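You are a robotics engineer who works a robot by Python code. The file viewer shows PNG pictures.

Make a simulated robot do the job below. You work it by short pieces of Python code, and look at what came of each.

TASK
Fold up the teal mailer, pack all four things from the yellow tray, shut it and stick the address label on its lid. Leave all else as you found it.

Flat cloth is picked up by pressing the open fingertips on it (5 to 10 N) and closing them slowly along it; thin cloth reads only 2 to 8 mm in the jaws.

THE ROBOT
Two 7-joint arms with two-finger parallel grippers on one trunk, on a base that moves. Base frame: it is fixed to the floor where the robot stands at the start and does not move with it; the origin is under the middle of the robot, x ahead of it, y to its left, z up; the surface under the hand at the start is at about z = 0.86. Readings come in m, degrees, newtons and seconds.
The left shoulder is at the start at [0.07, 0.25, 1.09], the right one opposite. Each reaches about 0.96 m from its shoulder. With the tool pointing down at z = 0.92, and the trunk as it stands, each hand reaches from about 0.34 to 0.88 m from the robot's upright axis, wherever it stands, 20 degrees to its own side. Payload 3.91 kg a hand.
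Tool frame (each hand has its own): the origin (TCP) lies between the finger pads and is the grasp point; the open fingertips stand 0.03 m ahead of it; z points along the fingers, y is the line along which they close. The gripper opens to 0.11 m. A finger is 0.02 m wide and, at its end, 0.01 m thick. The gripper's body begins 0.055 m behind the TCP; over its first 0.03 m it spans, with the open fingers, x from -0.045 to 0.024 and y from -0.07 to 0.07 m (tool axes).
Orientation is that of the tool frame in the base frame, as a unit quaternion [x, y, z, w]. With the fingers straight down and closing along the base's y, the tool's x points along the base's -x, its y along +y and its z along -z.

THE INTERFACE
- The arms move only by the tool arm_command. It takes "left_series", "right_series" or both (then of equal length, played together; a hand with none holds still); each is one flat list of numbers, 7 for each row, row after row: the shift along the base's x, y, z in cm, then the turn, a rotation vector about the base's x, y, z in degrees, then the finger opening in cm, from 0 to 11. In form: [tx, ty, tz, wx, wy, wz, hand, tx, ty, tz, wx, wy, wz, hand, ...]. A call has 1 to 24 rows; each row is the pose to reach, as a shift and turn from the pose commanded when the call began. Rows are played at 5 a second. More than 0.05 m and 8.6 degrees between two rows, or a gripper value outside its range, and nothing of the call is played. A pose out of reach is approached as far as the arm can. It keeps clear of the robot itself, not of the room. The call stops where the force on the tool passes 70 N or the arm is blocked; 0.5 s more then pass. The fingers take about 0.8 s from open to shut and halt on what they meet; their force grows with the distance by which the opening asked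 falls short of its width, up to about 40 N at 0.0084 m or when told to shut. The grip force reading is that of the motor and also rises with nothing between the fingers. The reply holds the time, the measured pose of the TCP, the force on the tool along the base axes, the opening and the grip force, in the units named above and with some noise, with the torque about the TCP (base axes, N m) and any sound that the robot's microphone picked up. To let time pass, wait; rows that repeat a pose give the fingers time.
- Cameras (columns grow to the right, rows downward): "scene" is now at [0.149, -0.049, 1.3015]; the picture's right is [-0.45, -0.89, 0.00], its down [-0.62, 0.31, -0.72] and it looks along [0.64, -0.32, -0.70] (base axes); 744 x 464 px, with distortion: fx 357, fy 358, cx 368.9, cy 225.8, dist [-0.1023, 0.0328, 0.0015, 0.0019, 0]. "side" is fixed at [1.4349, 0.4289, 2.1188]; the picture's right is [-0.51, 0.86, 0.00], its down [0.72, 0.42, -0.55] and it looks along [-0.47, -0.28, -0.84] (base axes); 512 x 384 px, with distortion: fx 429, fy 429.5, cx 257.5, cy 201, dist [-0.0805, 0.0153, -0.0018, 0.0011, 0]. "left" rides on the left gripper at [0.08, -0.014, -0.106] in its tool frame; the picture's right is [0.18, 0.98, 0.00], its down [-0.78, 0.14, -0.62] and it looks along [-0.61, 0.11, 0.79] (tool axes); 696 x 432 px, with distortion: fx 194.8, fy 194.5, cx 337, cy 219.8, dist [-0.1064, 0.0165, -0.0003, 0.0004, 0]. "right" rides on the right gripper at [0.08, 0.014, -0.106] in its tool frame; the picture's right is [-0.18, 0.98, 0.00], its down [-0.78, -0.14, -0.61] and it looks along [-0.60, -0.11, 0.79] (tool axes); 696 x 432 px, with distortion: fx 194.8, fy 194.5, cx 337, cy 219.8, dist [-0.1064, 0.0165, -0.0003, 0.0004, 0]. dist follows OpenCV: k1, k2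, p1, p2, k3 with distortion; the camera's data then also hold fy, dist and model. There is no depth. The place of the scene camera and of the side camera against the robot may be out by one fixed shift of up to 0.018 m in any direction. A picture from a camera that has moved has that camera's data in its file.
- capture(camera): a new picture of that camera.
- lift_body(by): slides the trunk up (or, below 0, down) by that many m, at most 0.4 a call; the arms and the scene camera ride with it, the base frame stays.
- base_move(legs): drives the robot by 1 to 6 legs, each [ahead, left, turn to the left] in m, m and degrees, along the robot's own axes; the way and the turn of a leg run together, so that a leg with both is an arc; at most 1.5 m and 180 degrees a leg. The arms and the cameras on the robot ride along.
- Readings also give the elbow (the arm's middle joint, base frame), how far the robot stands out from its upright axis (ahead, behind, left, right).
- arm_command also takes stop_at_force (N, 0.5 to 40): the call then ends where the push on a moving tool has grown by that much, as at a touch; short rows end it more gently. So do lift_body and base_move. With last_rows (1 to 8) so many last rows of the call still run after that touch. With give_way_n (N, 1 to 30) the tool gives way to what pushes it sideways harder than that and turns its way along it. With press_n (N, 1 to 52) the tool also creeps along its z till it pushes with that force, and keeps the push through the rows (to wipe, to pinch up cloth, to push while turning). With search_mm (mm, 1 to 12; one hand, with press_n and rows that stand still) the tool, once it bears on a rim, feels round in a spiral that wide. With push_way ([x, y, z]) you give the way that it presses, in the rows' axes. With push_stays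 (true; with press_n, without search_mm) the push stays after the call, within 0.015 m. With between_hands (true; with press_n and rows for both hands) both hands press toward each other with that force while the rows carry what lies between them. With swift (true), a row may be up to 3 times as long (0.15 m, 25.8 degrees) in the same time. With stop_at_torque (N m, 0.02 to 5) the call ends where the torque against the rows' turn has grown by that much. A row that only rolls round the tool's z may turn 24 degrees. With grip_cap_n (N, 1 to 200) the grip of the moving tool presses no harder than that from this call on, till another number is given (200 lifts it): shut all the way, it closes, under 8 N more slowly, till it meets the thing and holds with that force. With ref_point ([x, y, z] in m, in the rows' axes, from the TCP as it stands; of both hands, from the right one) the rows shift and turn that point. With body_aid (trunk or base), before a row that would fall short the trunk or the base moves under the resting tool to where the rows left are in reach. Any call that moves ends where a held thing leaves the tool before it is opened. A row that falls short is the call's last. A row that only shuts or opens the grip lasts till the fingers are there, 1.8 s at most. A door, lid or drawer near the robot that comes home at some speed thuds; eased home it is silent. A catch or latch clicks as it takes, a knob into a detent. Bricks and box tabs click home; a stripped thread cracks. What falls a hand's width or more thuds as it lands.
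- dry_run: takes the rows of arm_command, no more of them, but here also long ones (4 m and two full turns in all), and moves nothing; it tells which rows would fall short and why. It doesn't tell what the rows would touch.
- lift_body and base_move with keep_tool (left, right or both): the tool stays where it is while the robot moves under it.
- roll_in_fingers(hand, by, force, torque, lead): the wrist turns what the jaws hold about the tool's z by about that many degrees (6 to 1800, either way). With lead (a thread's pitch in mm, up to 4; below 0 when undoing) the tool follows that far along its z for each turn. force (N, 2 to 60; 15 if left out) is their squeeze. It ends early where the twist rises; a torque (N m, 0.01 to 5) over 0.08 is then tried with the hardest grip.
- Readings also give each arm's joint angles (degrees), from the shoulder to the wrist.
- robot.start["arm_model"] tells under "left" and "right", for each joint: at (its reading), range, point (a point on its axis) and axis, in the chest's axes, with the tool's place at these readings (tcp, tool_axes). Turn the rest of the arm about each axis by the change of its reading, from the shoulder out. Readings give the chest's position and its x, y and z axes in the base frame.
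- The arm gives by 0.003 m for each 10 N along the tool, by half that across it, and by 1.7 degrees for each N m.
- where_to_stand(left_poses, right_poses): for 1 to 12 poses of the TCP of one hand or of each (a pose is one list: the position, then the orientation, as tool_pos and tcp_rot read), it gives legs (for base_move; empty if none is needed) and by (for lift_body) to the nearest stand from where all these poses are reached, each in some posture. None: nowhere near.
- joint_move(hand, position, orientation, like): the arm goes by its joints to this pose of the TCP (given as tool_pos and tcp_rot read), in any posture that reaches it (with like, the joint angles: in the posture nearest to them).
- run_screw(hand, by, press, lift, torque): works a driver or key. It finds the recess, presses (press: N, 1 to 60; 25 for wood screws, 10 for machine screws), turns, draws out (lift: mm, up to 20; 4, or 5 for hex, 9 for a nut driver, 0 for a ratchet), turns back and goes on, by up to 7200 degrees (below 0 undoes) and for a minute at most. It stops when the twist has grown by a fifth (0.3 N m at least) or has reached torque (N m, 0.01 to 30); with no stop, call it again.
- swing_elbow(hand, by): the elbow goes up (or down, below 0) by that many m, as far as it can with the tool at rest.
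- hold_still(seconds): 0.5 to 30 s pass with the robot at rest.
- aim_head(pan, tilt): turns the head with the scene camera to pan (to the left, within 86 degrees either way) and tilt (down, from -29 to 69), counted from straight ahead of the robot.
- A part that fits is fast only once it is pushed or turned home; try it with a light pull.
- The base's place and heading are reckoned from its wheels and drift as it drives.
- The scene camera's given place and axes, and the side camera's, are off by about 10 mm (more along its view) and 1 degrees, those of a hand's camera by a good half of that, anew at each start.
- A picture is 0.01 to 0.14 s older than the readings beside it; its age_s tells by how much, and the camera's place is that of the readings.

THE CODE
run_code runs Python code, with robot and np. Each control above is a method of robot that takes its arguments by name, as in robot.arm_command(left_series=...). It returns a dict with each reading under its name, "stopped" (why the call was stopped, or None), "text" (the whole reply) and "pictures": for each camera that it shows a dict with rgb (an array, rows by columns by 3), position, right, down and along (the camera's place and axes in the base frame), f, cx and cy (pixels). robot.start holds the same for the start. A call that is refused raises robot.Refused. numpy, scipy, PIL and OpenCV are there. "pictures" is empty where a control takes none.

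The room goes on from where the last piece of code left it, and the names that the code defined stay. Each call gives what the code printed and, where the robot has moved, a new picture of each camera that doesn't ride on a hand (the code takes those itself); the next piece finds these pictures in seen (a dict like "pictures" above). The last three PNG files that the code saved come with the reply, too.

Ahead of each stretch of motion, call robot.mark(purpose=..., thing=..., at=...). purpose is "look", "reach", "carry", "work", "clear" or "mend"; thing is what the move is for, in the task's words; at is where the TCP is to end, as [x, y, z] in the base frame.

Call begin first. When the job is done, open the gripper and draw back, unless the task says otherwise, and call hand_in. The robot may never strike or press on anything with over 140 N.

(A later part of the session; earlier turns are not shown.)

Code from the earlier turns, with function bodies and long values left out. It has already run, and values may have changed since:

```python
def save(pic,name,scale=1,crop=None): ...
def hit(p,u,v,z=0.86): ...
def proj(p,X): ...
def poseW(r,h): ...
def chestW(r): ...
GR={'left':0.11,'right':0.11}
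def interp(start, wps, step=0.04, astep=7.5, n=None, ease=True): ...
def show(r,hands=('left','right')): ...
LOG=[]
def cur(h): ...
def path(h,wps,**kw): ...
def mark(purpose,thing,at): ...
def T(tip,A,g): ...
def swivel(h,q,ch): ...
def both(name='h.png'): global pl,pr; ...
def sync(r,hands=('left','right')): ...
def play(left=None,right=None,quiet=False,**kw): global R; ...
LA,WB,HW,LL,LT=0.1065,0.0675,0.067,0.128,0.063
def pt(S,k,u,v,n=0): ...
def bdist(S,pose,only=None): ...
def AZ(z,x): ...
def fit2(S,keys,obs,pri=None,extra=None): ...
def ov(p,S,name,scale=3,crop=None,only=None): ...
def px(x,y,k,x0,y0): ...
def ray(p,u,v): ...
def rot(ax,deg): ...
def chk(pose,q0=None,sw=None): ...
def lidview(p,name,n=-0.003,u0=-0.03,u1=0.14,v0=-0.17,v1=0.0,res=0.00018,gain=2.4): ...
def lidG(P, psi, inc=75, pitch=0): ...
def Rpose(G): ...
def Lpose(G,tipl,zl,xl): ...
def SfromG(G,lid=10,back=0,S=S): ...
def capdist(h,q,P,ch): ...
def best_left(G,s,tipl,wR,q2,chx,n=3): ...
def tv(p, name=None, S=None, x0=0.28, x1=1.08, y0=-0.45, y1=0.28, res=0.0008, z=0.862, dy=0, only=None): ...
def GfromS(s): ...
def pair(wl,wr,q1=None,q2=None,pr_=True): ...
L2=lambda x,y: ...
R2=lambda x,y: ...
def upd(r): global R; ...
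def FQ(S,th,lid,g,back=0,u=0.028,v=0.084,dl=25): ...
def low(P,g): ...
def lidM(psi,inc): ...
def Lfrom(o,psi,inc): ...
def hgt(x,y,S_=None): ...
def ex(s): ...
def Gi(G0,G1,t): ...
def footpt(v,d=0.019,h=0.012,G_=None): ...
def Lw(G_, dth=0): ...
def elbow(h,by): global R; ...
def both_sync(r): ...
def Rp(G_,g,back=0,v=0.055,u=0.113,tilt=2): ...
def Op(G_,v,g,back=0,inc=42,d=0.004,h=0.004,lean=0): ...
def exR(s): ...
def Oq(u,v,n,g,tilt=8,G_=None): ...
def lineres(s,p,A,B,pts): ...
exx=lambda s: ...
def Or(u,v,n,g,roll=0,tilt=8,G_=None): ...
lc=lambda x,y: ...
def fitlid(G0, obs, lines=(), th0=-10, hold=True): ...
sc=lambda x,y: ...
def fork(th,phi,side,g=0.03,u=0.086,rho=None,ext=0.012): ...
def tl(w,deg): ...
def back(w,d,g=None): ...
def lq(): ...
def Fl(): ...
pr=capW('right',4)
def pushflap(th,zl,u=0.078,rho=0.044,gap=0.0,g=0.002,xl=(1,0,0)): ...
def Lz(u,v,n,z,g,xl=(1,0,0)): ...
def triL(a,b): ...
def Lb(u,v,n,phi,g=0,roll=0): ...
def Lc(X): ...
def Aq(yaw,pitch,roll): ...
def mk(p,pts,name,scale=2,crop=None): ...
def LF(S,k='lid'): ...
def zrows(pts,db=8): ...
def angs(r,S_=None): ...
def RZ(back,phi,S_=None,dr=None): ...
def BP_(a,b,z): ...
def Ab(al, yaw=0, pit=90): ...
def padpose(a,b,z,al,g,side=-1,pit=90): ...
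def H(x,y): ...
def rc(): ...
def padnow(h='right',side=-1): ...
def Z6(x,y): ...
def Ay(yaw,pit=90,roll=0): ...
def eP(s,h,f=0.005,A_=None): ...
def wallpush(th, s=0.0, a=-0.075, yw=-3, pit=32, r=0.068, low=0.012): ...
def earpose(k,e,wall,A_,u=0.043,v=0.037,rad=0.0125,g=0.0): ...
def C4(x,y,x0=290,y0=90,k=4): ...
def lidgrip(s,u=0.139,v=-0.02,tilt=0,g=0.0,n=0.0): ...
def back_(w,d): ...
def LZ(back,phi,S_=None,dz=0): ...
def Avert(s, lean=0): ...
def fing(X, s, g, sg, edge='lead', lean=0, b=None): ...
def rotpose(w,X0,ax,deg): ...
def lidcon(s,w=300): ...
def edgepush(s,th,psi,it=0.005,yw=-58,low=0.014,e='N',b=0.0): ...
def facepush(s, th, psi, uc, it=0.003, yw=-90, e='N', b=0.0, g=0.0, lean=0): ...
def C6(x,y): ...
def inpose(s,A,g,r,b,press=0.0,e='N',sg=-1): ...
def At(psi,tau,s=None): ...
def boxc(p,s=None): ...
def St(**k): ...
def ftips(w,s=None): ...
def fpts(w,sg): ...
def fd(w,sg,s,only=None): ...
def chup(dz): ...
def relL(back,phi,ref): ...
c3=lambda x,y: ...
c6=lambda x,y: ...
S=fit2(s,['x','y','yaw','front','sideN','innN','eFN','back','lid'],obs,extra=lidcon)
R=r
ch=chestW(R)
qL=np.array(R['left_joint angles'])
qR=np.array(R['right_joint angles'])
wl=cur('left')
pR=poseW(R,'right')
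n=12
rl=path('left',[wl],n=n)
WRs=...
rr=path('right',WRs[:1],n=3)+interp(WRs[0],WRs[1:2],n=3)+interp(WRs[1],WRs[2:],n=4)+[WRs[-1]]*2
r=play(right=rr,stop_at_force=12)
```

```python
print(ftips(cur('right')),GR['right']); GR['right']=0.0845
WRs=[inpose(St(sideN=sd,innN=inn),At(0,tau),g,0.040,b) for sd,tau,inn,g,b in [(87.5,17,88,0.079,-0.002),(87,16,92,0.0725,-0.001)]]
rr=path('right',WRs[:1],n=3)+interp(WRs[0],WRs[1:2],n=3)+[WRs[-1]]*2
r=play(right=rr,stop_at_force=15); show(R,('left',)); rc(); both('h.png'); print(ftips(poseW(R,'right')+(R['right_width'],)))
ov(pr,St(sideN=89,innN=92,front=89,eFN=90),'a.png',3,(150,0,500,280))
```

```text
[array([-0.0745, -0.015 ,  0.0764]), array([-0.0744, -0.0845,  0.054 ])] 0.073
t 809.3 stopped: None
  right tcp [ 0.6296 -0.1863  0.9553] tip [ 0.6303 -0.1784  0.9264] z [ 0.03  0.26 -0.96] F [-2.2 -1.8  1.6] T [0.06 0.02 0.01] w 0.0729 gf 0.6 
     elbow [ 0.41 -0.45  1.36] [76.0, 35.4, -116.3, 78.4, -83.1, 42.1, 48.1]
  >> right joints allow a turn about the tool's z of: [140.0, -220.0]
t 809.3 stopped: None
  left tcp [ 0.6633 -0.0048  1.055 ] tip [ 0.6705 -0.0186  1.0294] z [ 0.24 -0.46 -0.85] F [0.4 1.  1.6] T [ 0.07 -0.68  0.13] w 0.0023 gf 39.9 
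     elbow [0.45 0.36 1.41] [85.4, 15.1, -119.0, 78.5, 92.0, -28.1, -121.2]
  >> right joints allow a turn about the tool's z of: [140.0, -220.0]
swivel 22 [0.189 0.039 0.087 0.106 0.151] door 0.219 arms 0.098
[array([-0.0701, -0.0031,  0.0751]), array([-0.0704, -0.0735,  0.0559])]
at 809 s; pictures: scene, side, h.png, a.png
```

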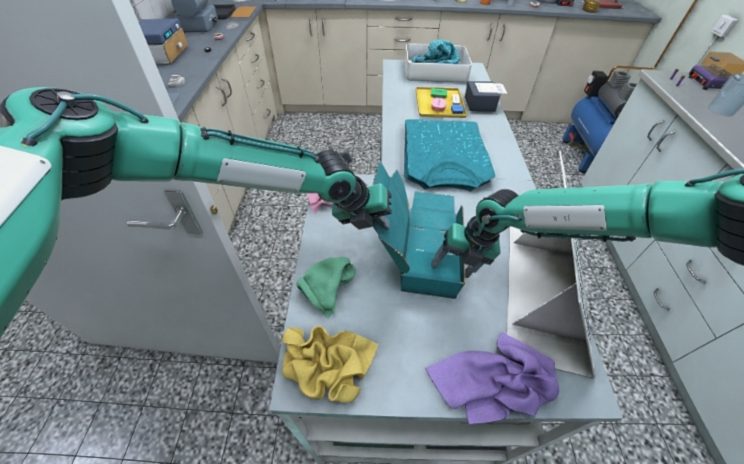

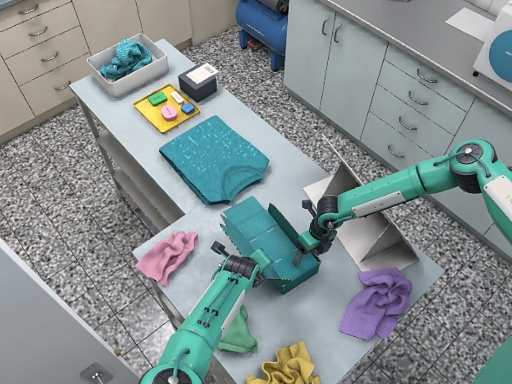

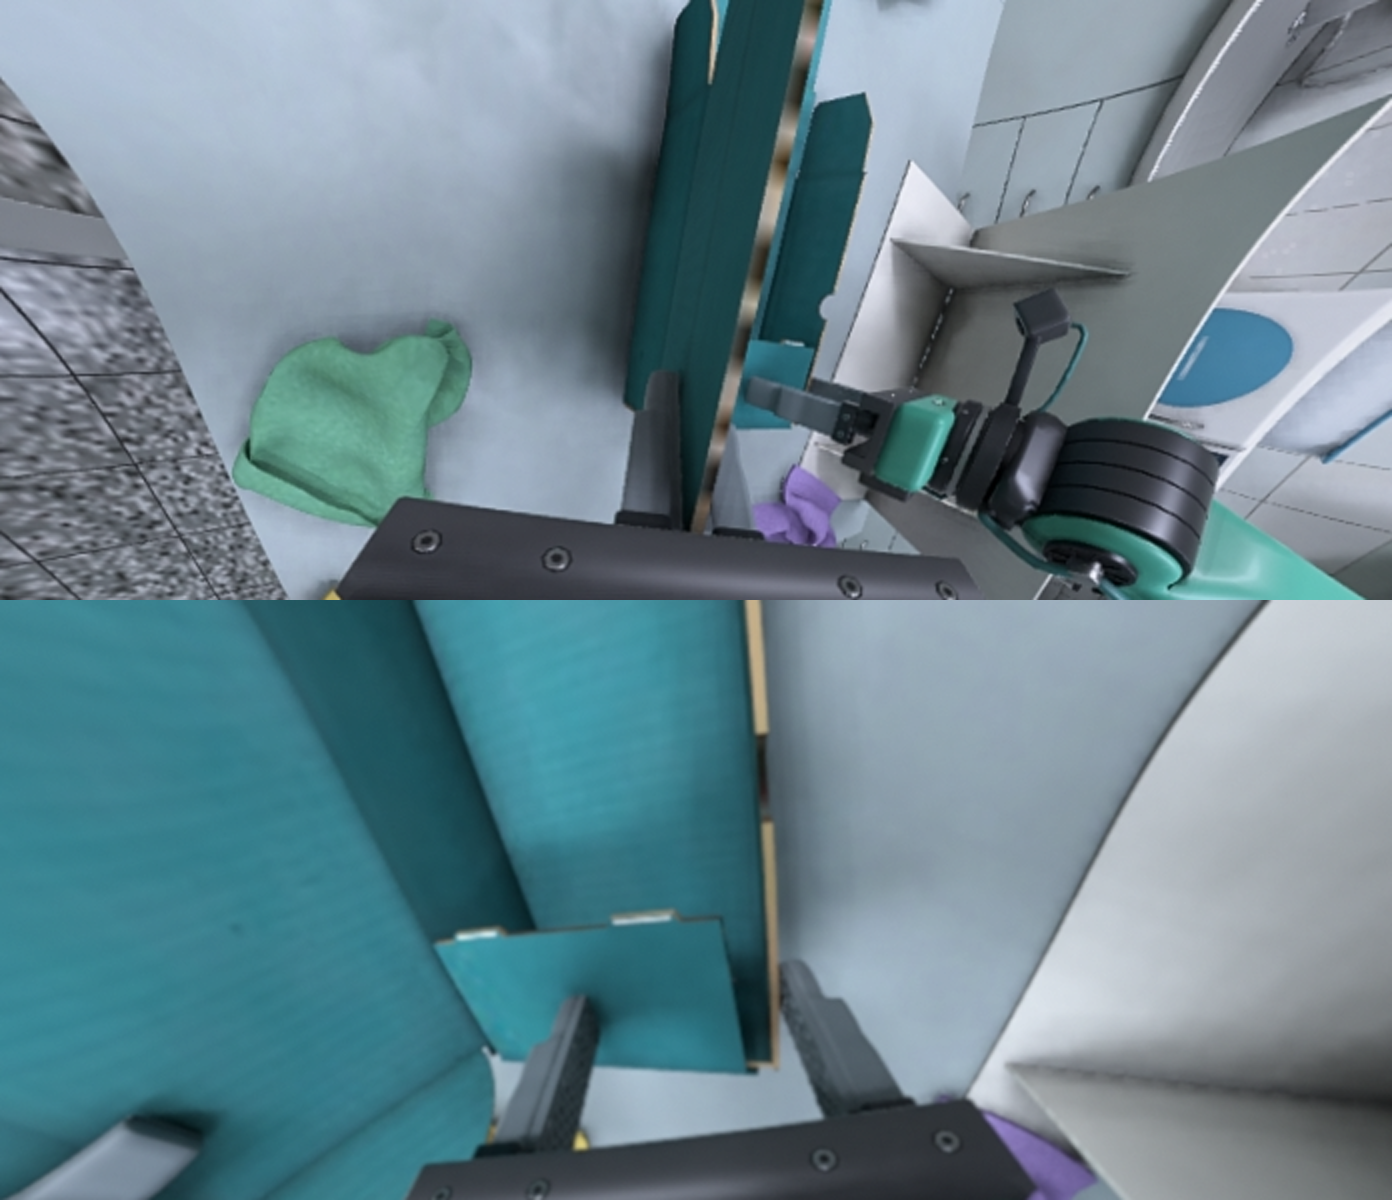

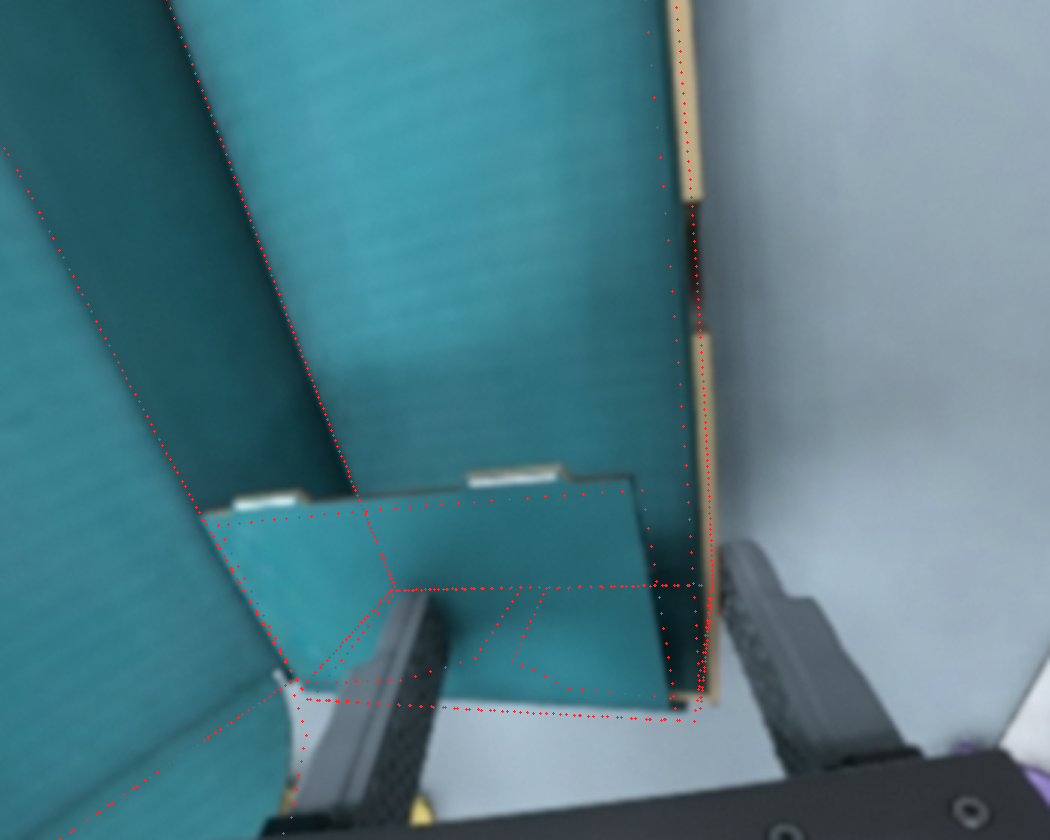

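```python
c3=lambda x,y:C4(x,y,150,0,3)
obs=[(pr,'front',(0.067,-0.1045,0),c3(715,702),1),(pr,'innN',(0.066,-0.06,0),c3(633,477),1),(pr,'innN',(0.066,0.06,0),c3(203,514),1),(pr,'sideN',(0.069,-0.067,0),c3(686,707),1),
(pr,'front',(0.067,0.0135,0),c3(692,201),0.5),(pr,'front',(0.067,-0.0135,0),c3(701,333),0.5),(pr,'back',(0.067,-0.1045,0),c3(280,684),0.3)]
def lineb(s,px,k='base',u=None):
    X=np.array([pt(s,'base',a_,WB) for a_ in np.linspace(-0.08,0.1,60)]); U_=proj(pr,X); i=np.argmin(np.hypot(*(U_-np.array(px)).T)); i=min(i,58); d=U_[i+1]-U_[i]; d/=np.linalg.norm(d); e=np.array(px)-U_[i]; return d[0]*e[1]-d[1]*e[0]
s0=St(sideN=90,innN=92,front=86,eFN=90,back=89)
s=fit2(s0,['x','y','yaw','front','sideN','innN','back','lid'],obs,extra=lambda s:lidcon(s)+[lineb(s,c3(168,0)),lineb(s,c3(356,492))])
ov(pr,s,'a.png',3,(150,0,500,280)); print(ftips(poseW(R,'right')+(R['right_width'],),s))
```

```text
{'x': 0.7059, 'y': -0.148, 'yaw': -7.1208, 'front': 84.4324, 'sideN': 91.5994, 'innN': 87.5259, 'back': 83.7762, 'lid': -20.3968}
res [-0.3  1.3  0.2 -0.4 -0.5 -0.2  0.6  1.2 -0.1 -3.4  0.1  2.9  0.8 -0.1
  0.3  0.5 -0.1  0.3 -0.9  0.2  0.4  0.8]
[array([-0.0713, -0.0044,  0.0751]), array([-0.0711, -0.0747,  0.0559])]
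at 809 s; pictures: a.png
```

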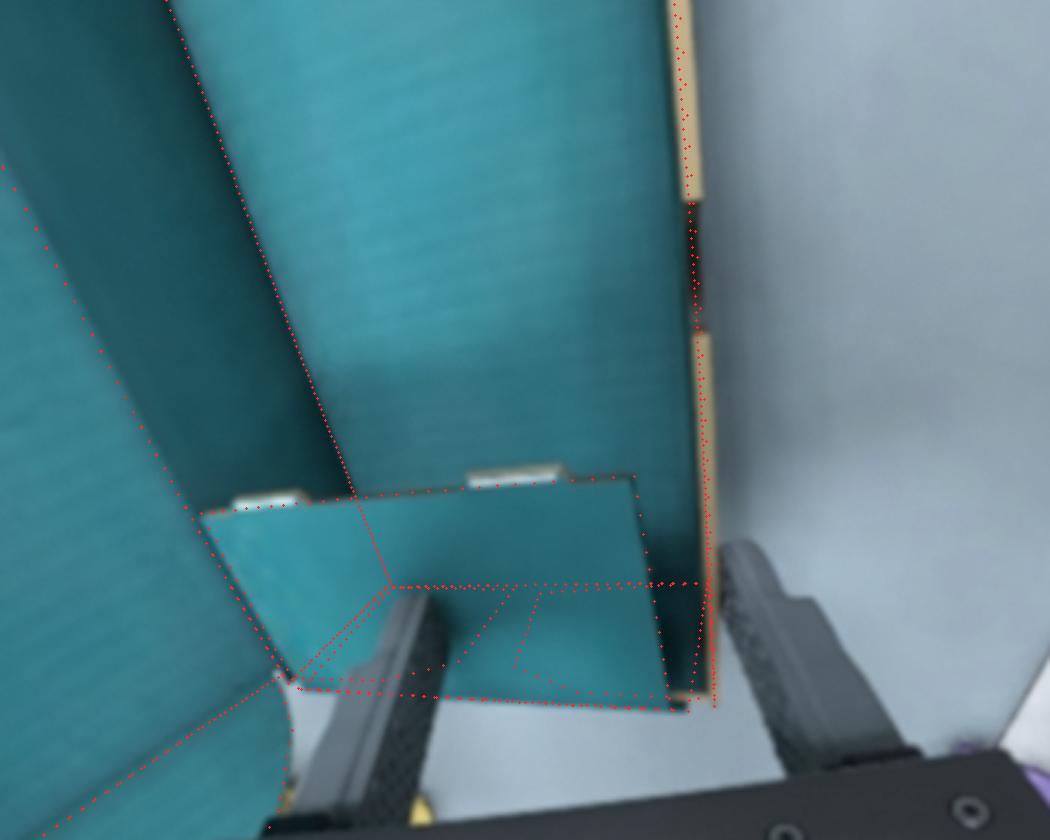

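```python
S=dict(s); S.update(eFN=90,eBN=90,dustN=58)
def Bw(a,b,z,s=None):
    s=s or S; y=np.radians(s['yaw']); return np.array([s['x']+a*np.cos(y)-b*np.sin(y),s['y']+a*np.sin(y)+b*np.cos(y),s['z']+z])
def corner(X,A,g,cx=-0.01,sg=-1): return (X-A@np.array([cx,sg*g/2,0.03]),A,g)
c=cur('right'); print(boxc(c[0]+c[1]@np.array([-0.01,-c[2]/2,0.03])))
WRs=[corner(Bw(a,b,z),At(0,tau),g) for a,b,z,tau,g in [(-0.0805,-0.004,0.066,14,0.070),(-0.080,-0.004,0.056,11,0.068),(-0.080,-0.004,0.047,8,0.067)]]
print([ftips(w)[1] for w in WRs])
wl=cur('left'); wl=(wl[0]+(Bw(0,-0.003,0)-Bw(0,0,0)),wl[1],0.0)
n=9; rr=path('right',WRs,n=n); rl=path('left',[wl],n=4)
ch=chestW(R); qL=np.array(R['left_joint angles']); qR=np.array(R['right_joint angles']); swL=swivel('left',qL,ch); swR=swivel('right',qR,ch); pair(wl,rr[-1])
mark('work','near side wall of the mailer',rr[-1][0])
r=play(left=rl,right=rr+[rr[-1]]*2,stop_at_force=20); rc(); both('h.png')
ov(pr,St(sideN=90,innN=140,front=88),'a.png',3,(150,0,500,280))
```

```text
[-0.0801 -0.0024  0.0754]
[array([-0.0705, -0.0719,  0.0491]), array([-0.07  , -0.0708,  0.043 ]), array([-0.07  , -0.0703,  0.0377])]
[  85.   15. -119.   78.   90.  -27. -119.] 0.0 [  74.   31. -117.   74.  -90.   46.   54.] 0.0 arm 0.095 g 0.086 door 0.222 board 0.043
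t 811.7 stopped: None
  left tcp [ 0.6633 -0.0073  1.054 ] tip [ 0.6704 -0.0212  1.0284] z [ 0.24 -0.46 -0.85] F [-0.8  0.7  2.8] T [-0.05 -0.37 -0.16] w 0.0023 gf 40.0 
     elbow [0.44 0.36 1.41] [85.2, 14.9, -118.8, 78.3, 92.2, -28.3, -121.5]
  right tcp [ 0.6306 -0.18    0.9336] tip [ 0.631  -0.1761  0.9039] z [ 0.01  0.13 -0.99] F [0.8 0.5 3.5] T [ 0.18 -0.03 -0.05] w 0.0673 gf 0.4 
     elbow [ 0.43 -0.42  1.36] [76.4, 30.2, -120.0, 75.2, -87.9, 45.2, 55.3]
  >> left joints allow a turn about the tool's z of: [50.0, -330.0]
  >> right joints allow a turn about the tool's z of: [120.0, -220.0]
swivel 25 [0.172 0.052 0.117 0.124 0.176] door 0.22 arms 0.096
at 812 s; pictures: scene, side, h.png, a.png
```

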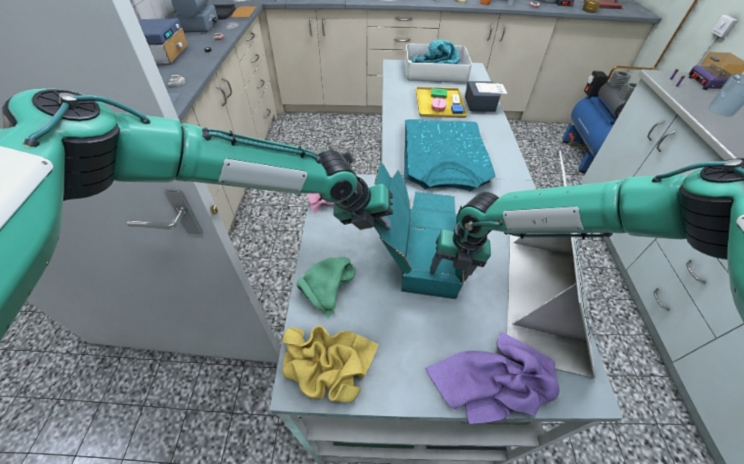

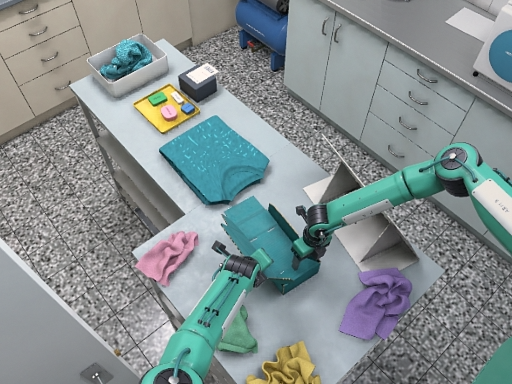

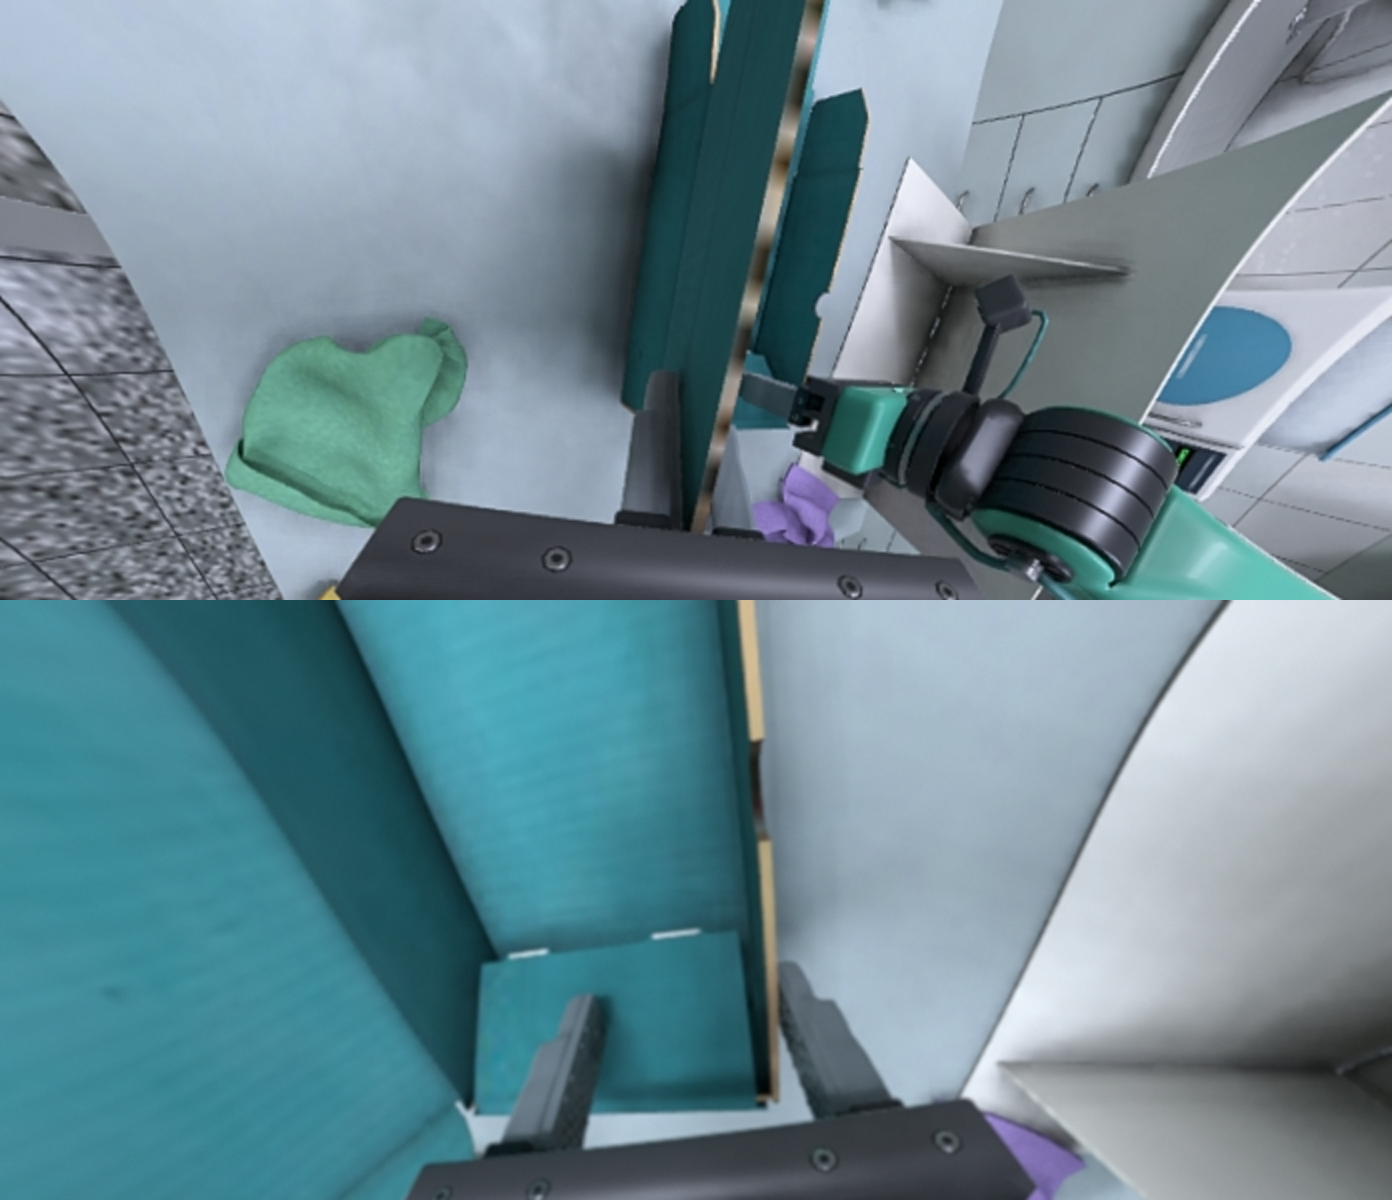

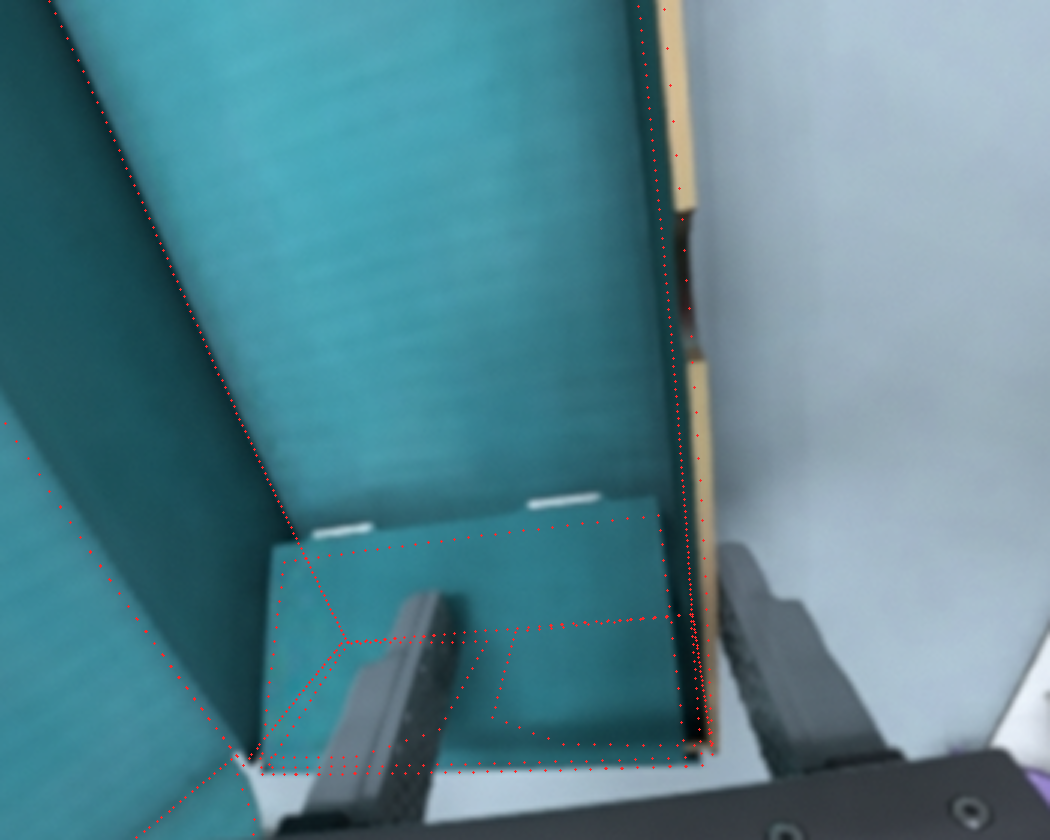

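```python
ch=chestW(R); qL=np.array(R['left_joint angles']); qR=np.array(R['right_joint angles']); swL=swivel('left',qL,ch); swR=swivel('right',qR,ch)
Sx=St(sideN=90,innN=140,front=70,back=87,lid=-24)
def mkW(spec): return [corner(Bw(a,b,z),At(psi,tau),g) for a,b,z,psi,tau,g in spec]
WRs=mkW([(-0.0805,-0.004,0.046,-3,7,0.088),(-0.081,-0.004,0.045,-10,6,0.108),(-0.082,-0.004,0.044,-30,6,0.108),(-0.083,-0.004,0.043,-50,6,0.09),(-0.0835,-0.004,0.042,-70,7,0.06),(-0.084,-0.004,0.041,-90,8,0.034)])
for w in WRs:
    print(ftips(w),fd(w,1,Sx),bdist(Sx,w,['lid','dustN','tuck'])[0]); pair(cur('left'),w)
```

```text
[array([-0.0705, -0.0045,  0.0459]), array([-0.0751, -0.0917,  0.0352])] 0.0045 0.045
[  85.   15. -119.   78.   90.  -27. -119.] 0.0 [  76.   31. -120.   75.  -89.   45.   57.] 0.0 arm 0.103 g 0.095 door 0.222 board 0.042
[array([-0.0712, -0.0057,  0.0448]), array([-0.0899, -0.1115,  0.0337])] 0.0223 0.049
[  85.   15. -119.   78.   90.  -27. -119.] 0.0 [  76.   32. -120.   77.  -91.   46.   66.] 0.0 arm 0.109 g 0.102 door 0.222 board 0.036
[array([-0.0733, -0.009 ,  0.0435]), array([-0.1273, -0.102 ,  0.0337])] 0.0242 0.044
[  85.   15. -119.   78.   90.  -27. -119.] 0.0 [  76.   33. -121.   81.  -94.   45.   90.] 0.0 arm 0.106 g 0.095 door 0.222 board 0.036
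[array([-0.0766, -0.0116,  0.0422]), array([-0.1455, -0.0692,  0.0362])] 0.034 0.045
[  85.   15. -119.   78.   90.  -27. -119.] 0.0 [  76.   32. -121.   82.  -95.   45.  114.] 0.0 arm 0.091 g 0.072 door 0.222 board 0.045
[array([-0.0801, -0.0133,  0.0409]), array([-0.1365, -0.0337,  0.0384])] 0.0265 0.046
[  85.   15. -119.   78.   90.  -27. -119.] 0.0 [  76.   30. -122.   81.  -94.   44.  134.] 0.0 arm 0.078 g 0.066 door 0.222 board 0.053
[array([-0.084 , -0.0139,  0.0396]), array([-0.118 , -0.0139,  0.0396])] 0.0115 0.038
[  85.   15. -119.   78.   90.  -27. -119.] 0.0 [  76.   29. -121.   79.  -92.   43.  152.] 0.0 arm 0.072 g 0.066 door 0.222 board 0.057
at 812 s; pictures: none, as the robot has not moved
```

```python
rr=path('right',WRs[:1],n=2)+interp(WRs[0],WRs[1:2],n=2)+interp(WRs[1],WRs[2:],n=13)
mark('work','near side wall of the mailer',rr[-1][0])
r=play(right=rr+[rr[-1]]); show(R,('left',)); rc(); both('h.png')
ov(pr,St(sideN=90,innN=145,front=75),'a.png',3,(150,0,500,280))
```

```text
t 815.5 stopped: None
  right tcp [ 0.6022 -0.1532  0.9305] tip [ 0.6024 -0.1489  0.9008] z [ 0.01  0.14 -0.99] F [ 1.9 -0.2  0.5] T [-0.03 -0.09  0.  ] w 0.0345 gf 0.5 
     elbow [ 0.43 -0.41  1.35] [76.5, 29.7, -120.8, 80.2, -91.9, 44.3, 152.0]
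  >> right joints allow a turn about the tool's z of: [20.0, -320.0]
t 815.5 stopped: None
  left tcp [ 0.6618 -0.0076  1.0564] tip [ 0.6685 -0.0215  1.0307] z [ 0.22 -0.47 -0.86] F [-3.4 -0.8  1.4] T [-0.08 -0.25 -0.36] w 0.0023 gf 40.2 
     elbow [0.44 0.35 1.4 ] [84.9, 15.1, -117.9, 78.1, 93.9, -29.3, -123.8]
  >> right joints allow a turn about the tool's z of: [20.0, -320.0]
swivel 24 [0.169 0.057 0.134 0.179 0.118] door 0.222 arms 0.075
at 816 s; pictures: scene, side, h.png, a.png
```

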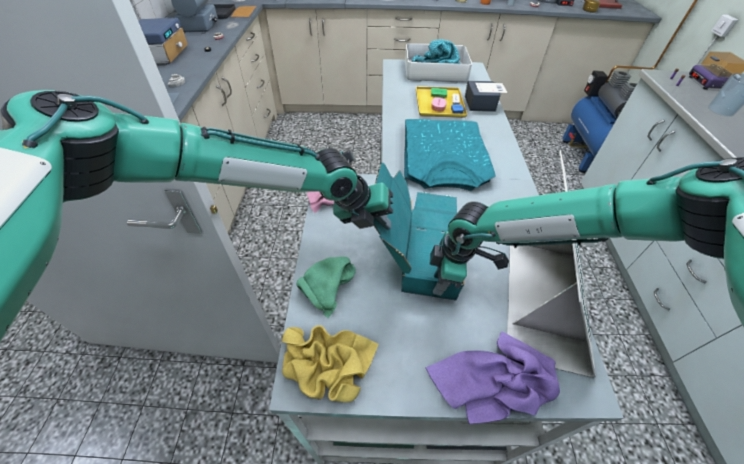

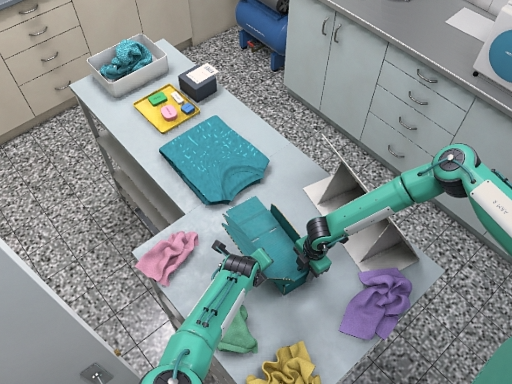

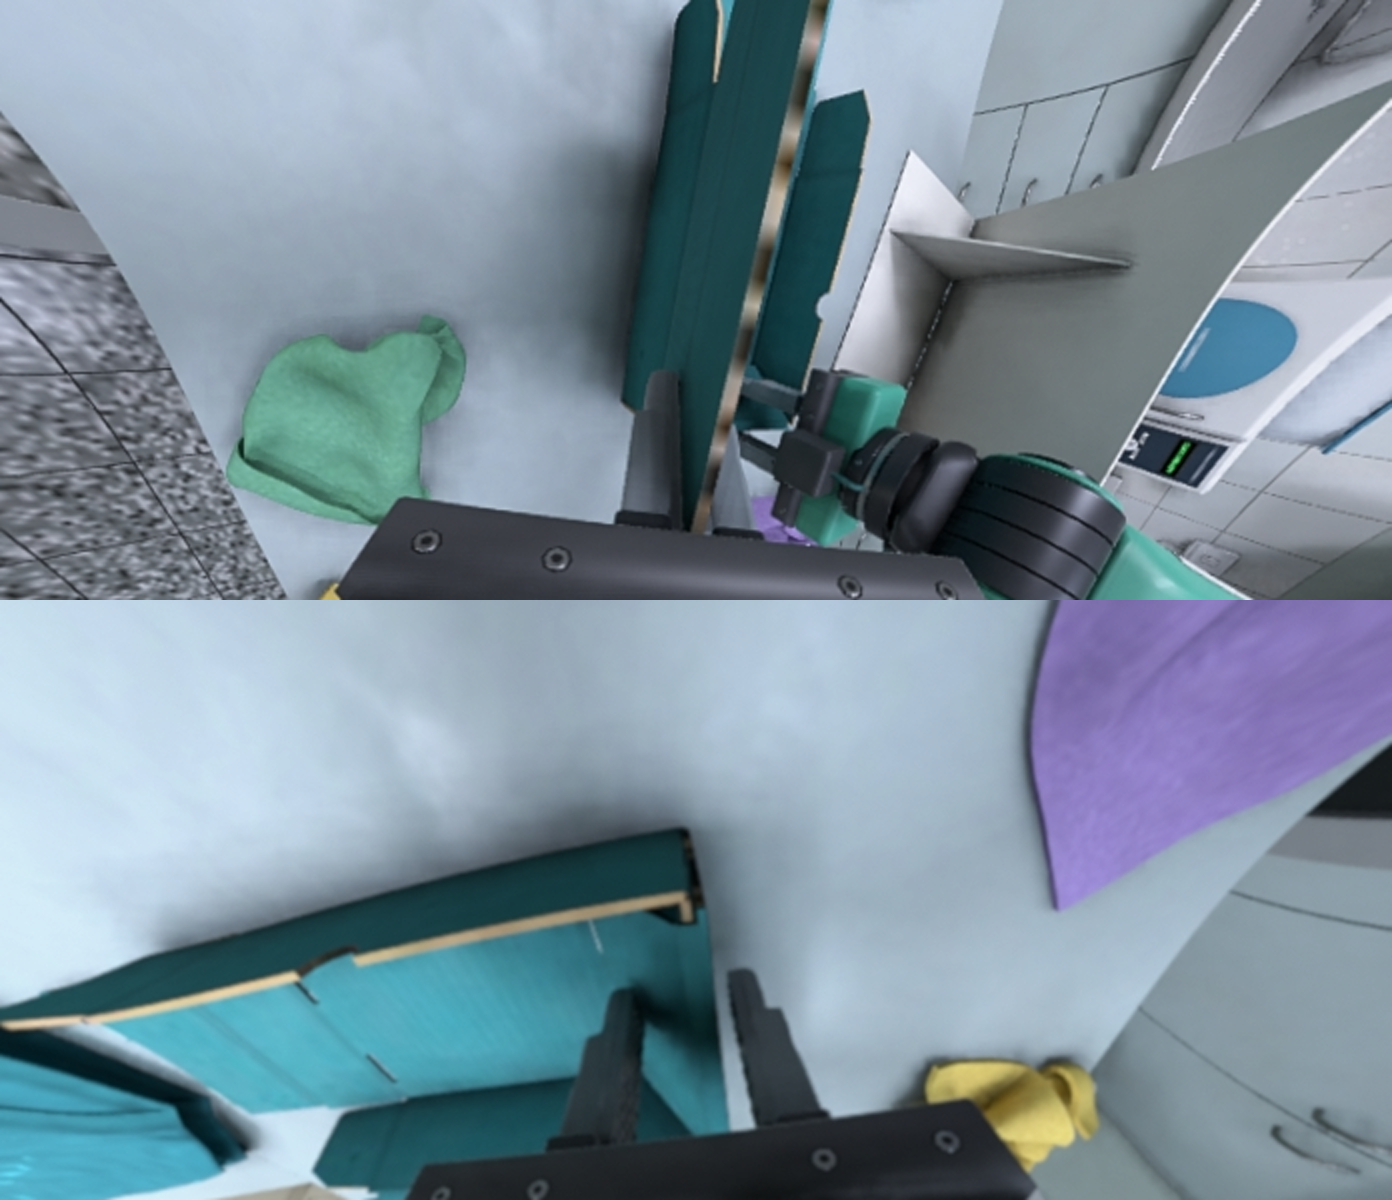

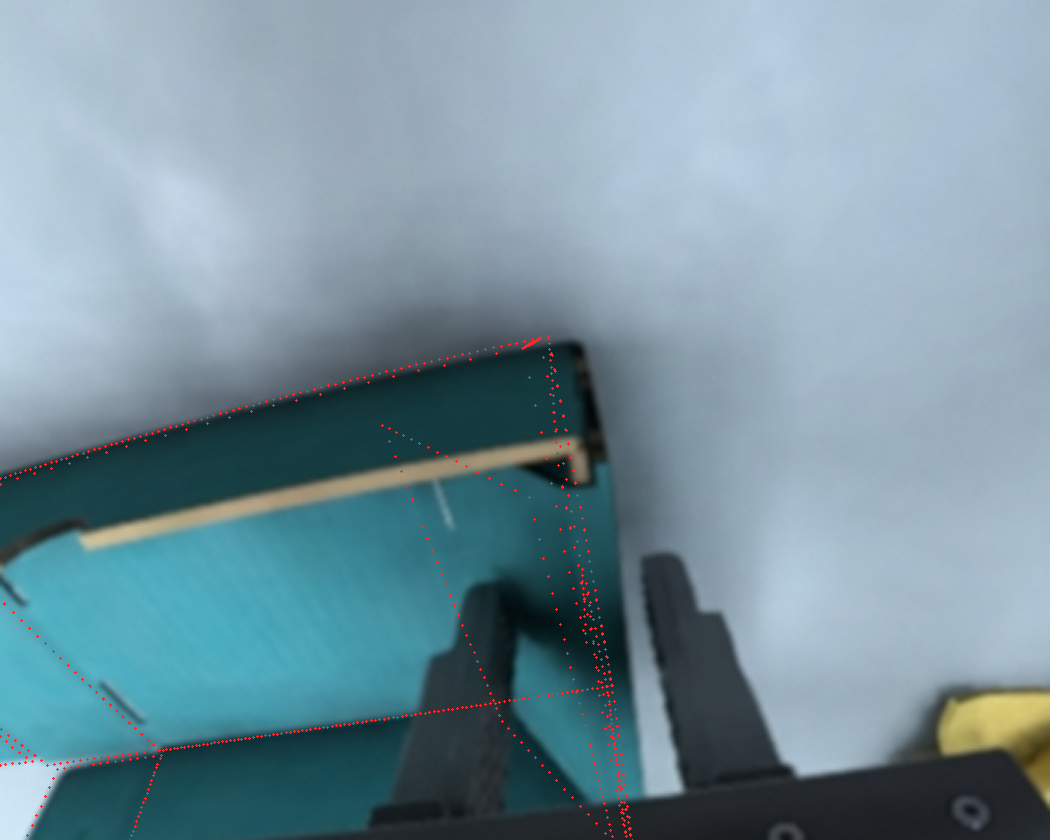

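```python
def hb(p,px,z,s=None): 
    s=s or S; return boxc(hit(p,px,s['z']+z),s).round(4)
import inspect; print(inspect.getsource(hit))
for px,z in [((607,463),0.069),((628,640),0.069),((643,797),0.069),((580,345),0.0),((578,440),0.067),((437,481),0.015),((452,528),0.015)]:
    print(px,hb(pr,c3(*px),z))
for px in [(645,558),(515,625),(500,585)]:
    print('finger',hb(pr,c3(*px),0.0396))
print(ftips(poseW(R,'right')+(R['right_width'],)))
```

```text
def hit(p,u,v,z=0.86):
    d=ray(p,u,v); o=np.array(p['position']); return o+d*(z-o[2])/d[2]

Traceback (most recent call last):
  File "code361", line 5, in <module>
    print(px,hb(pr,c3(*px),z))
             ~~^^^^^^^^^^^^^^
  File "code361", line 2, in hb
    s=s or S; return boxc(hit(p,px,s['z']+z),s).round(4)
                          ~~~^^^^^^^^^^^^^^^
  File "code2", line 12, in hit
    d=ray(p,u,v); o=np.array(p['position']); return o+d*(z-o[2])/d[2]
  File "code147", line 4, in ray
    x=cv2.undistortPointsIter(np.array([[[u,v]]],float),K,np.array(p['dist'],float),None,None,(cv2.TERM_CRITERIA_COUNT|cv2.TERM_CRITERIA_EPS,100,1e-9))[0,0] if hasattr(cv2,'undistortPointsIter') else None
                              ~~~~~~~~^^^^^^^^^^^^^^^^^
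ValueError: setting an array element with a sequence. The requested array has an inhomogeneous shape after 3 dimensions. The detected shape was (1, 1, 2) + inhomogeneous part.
at 816 s; pictures: none, as the robot has not moved
```

```python
def hb(p,px,z,s=None): 
    s=s or S; return boxc(hit(p,px[0],px[1],s['z']+z),s).round(4)
for px,z in [((607,463),0.069),((628,640),0.069),((643,797),0.069),((580,345),0.0),((578,440),0.067),((437,481),0.015),((452,528),0.015)]:
    print(px,hb(pr,c3(*px),z))
for px in [(645,558),(515,625),(500,585)]:
    print('finger',hb(pr,c3(*px),0.0396))
print(ftips(poseW(R,'right')+(R['right_width'],)))
```

```text
(607, 463) [-0.1145 -0.0657  0.069 ]
(628, 640) [-0.1139 -0.0246  0.069 ]
(643, 797) [-0.1122  0.0404  0.069 ]
(580, 345) [-0.1141 -0.0638  0.    ]
(578, 440) [-0.1104 -0.0696  0.067 ]
(437, 481) [-0.0708 -0.0415  0.015 ]
(452, 528) [-0.0703 -0.0265  0.015 ]
finger [-0.1216 -0.0231  0.0396]
finger [-0.0848 -0.008   0.0396]
finger [-0.0843 -0.0222  0.0396]
[array([-0.0853, -0.0137,  0.0397]), array([-0.1198, -0.0137,  0.0401])]
at 816 s; pictures: none, as the robot has not moved
```

```python
A_=At(-90,8)
WRs=[T(Bw(a,-0.0137,z),A_,g) for a,z,g in [(-0.1005,0.037,0.024),(-0.104,0.033,0.015),(-0.1065,0.030,0.008),(-0.1065,0.029,0.005)]]
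rr=[]; st=cur('right')
for w in WRs: rr+=interp(st,[w],n=2); st=w
mark('work','near side wall of the mailer',rr[-1][0])
r=play(right=rr+[rr[-1]]*2); show(R,('left',)); print(r['text'].split('\n')[-3:]); both('h.png'); save(pr,'a.png',4,(250,90,450,290))
```

```text
t 818.0 stopped: None
  right tcp [ 0.5997 -0.1519  0.9297] tip [ 0.6007 -0.1477  0.9   ] z [ 0.03  0.14 -0.99] F [ 3.1 -3.2 19.9] T [-0.   -0.96  0.19] w 0.0154 gf 34.3 
     elbow [ 0.43 -0.41  1.35] [76.5, 29.6, -121.4, 81.1, -94.5, 43.0, 154.5]
  >> right joints allow a turn about the tool's z of: [20.0, -320.0]
t 818.0 stopped: None
  left tcp [ 0.6611 -0.0069  1.0544] tip [ 0.6678 -0.0208  1.0287] z [ 0.22 -0.47 -0.86] F [1.2 1.4 1.9] T [ 0.06  0.22 -0.66] w 0.0023 gf 39.8 
     elbow [0.45 0.36 1.4 ] [84.9, 15.1, -118.2, 78.1, 93.3, -28.8, -122.7]
  >> right joints allow a turn about the tool's z of: [20.0, -320.0]
['chest position: [1.2054, 0.8118, 1.4466]', 'chest axes: [[-0.2737, -0.9618, -0.003], [0.9618, -0.2738, 0.0003], [-0.0011, -0.0028, 1.0]]', 'head pan, tilt: [0.0, 50.0]']
at 818 s; pictures: scene, side, h.png, a.png
```

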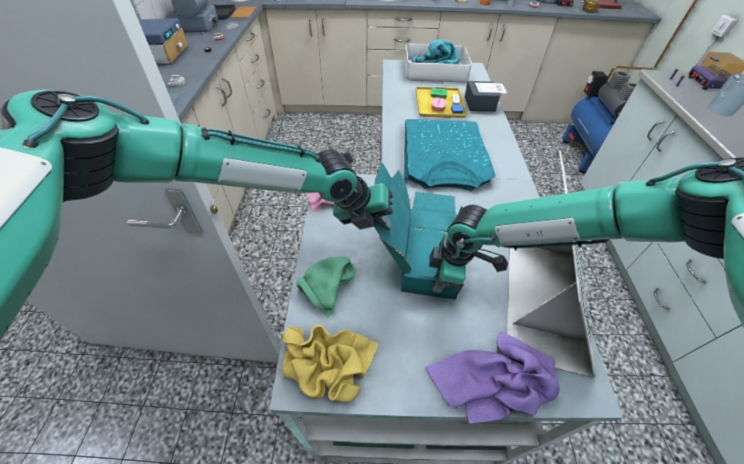

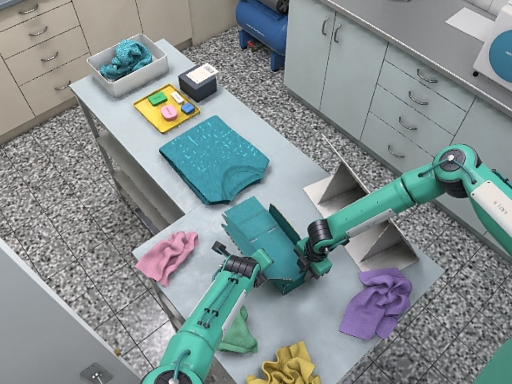

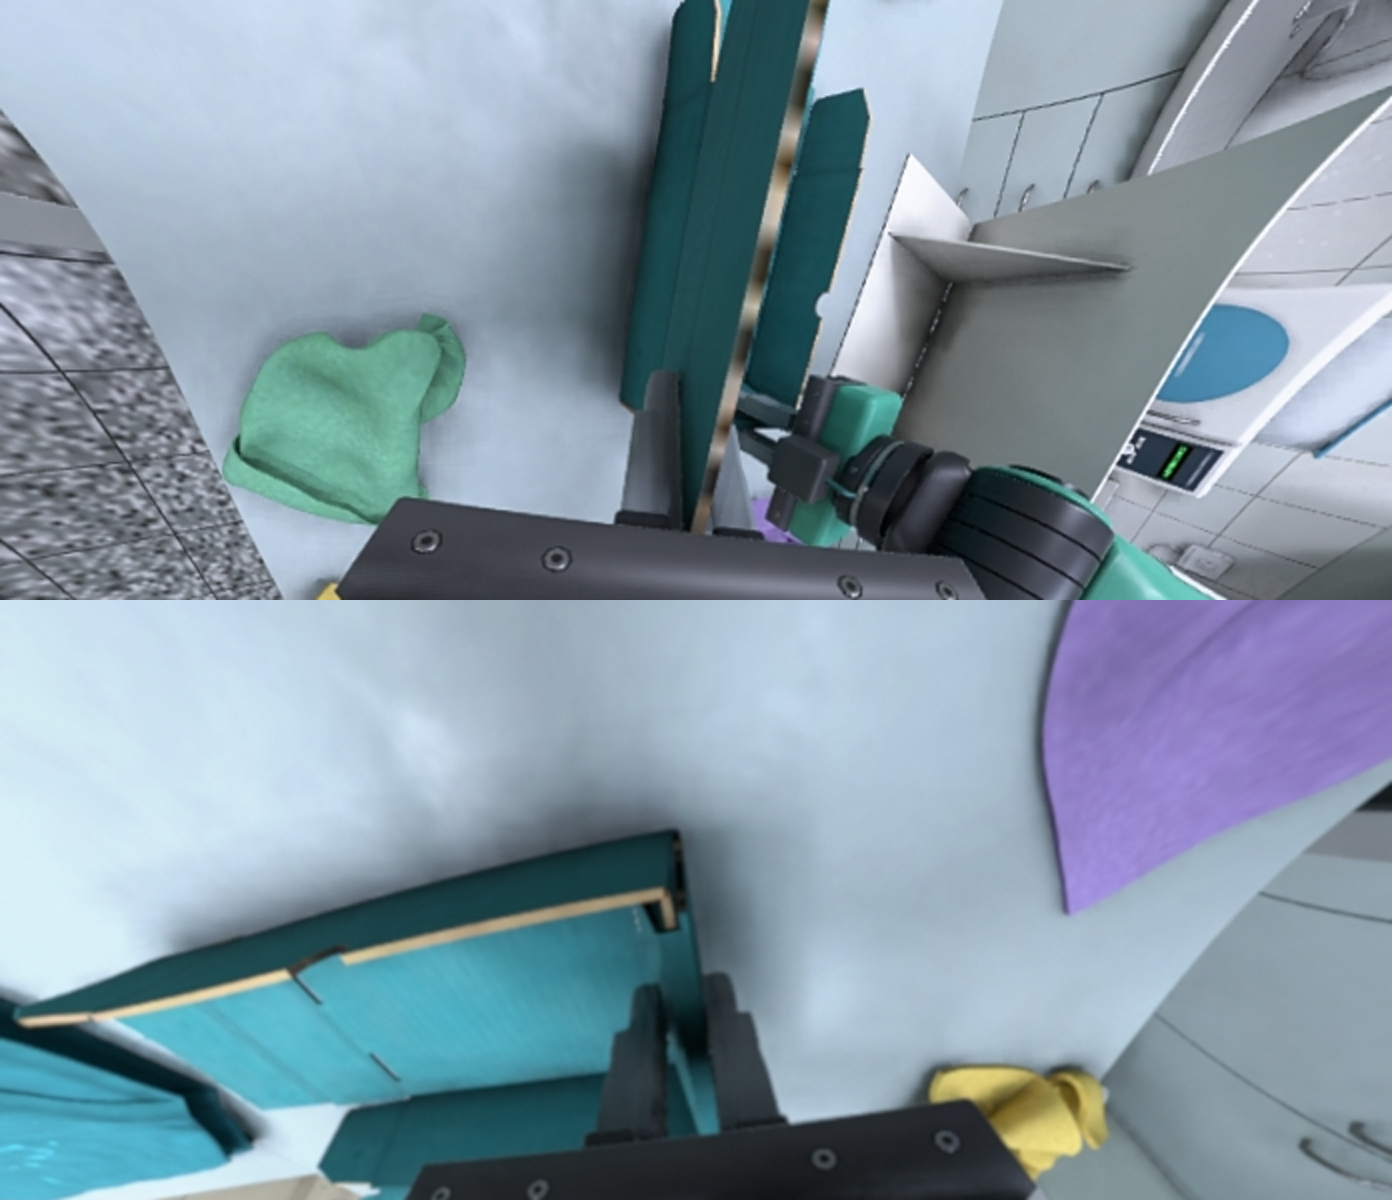

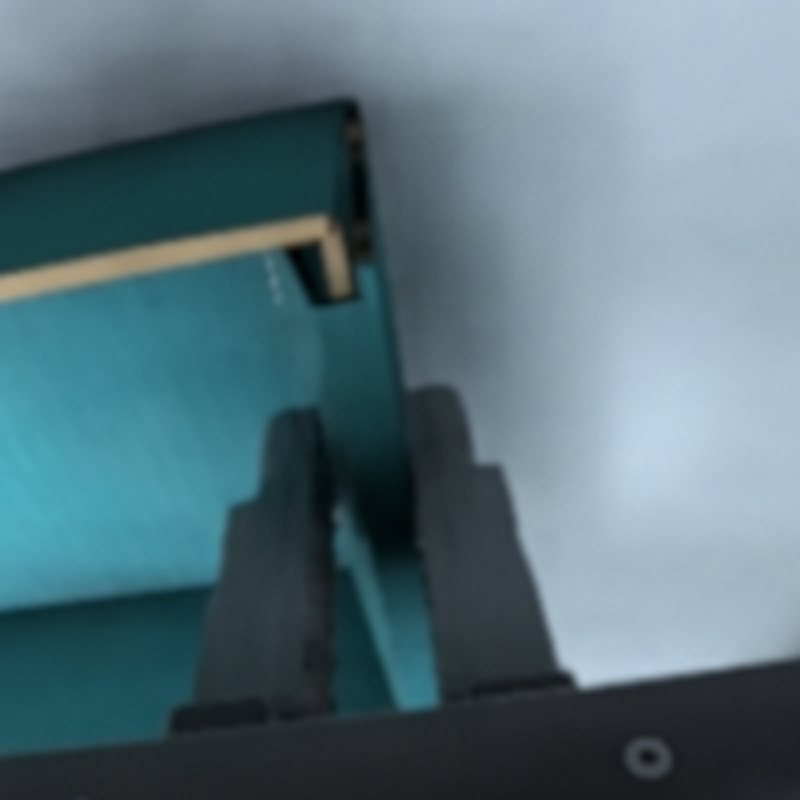

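```python
rr=path('right',[T(Bw(-0.1055,-0.0137,0.0415),At(-90,8),0.004)],n=4)
r=play(right=rr+[rr[-1]]*3); show(R,('left',)); print(ftips(poseW(R,'right')+(R['right_width'],))); both('h.png'); save(pr,'a.png',4,(250,90,450,290))
```

```text
t 820.4 stopped: None
  right tcp [ 0.5983 -0.1535  0.9325] tip [ 0.5984 -0.1494  0.9028] z [ 0.    0.14 -0.99] F [ 0.7 -1.5 -0.2] T [-0.06 -0.16 -0.04] w 0.0085 gf 25.6 
     elbow [ 0.43 -0.42  1.35] [76.6, 29.9, -120.8, 81.2, -92.6, 44.6, 153.2]
  >> right joints allow a turn about the tool's z of: [20.0, -320.0]
t 820.4 stopped: None
  left tcp [ 0.6601 -0.0079  1.0552] tip [ 0.667  -0.0219  1.0296] z [ 0.23 -0.47 -0.85] F [-1.9  1.9  2.4] T [ 0.02  0.05 -0.3 ] w 0.0023 gf 40.1 
     elbow [0.44 0.35 1.4 ] [85.2, 15.2, -118.3, 78.5, 92.9, -28.7, -122.0]
  >> right joints allow a turn about the tool's z of: [20.0, -320.0]
[array([-0.1022, -0.0147,  0.0419]), array([-0.1107, -0.0147,  0.042 ])]
at 820 s; pictures: scene, side, h.png, a.png
```

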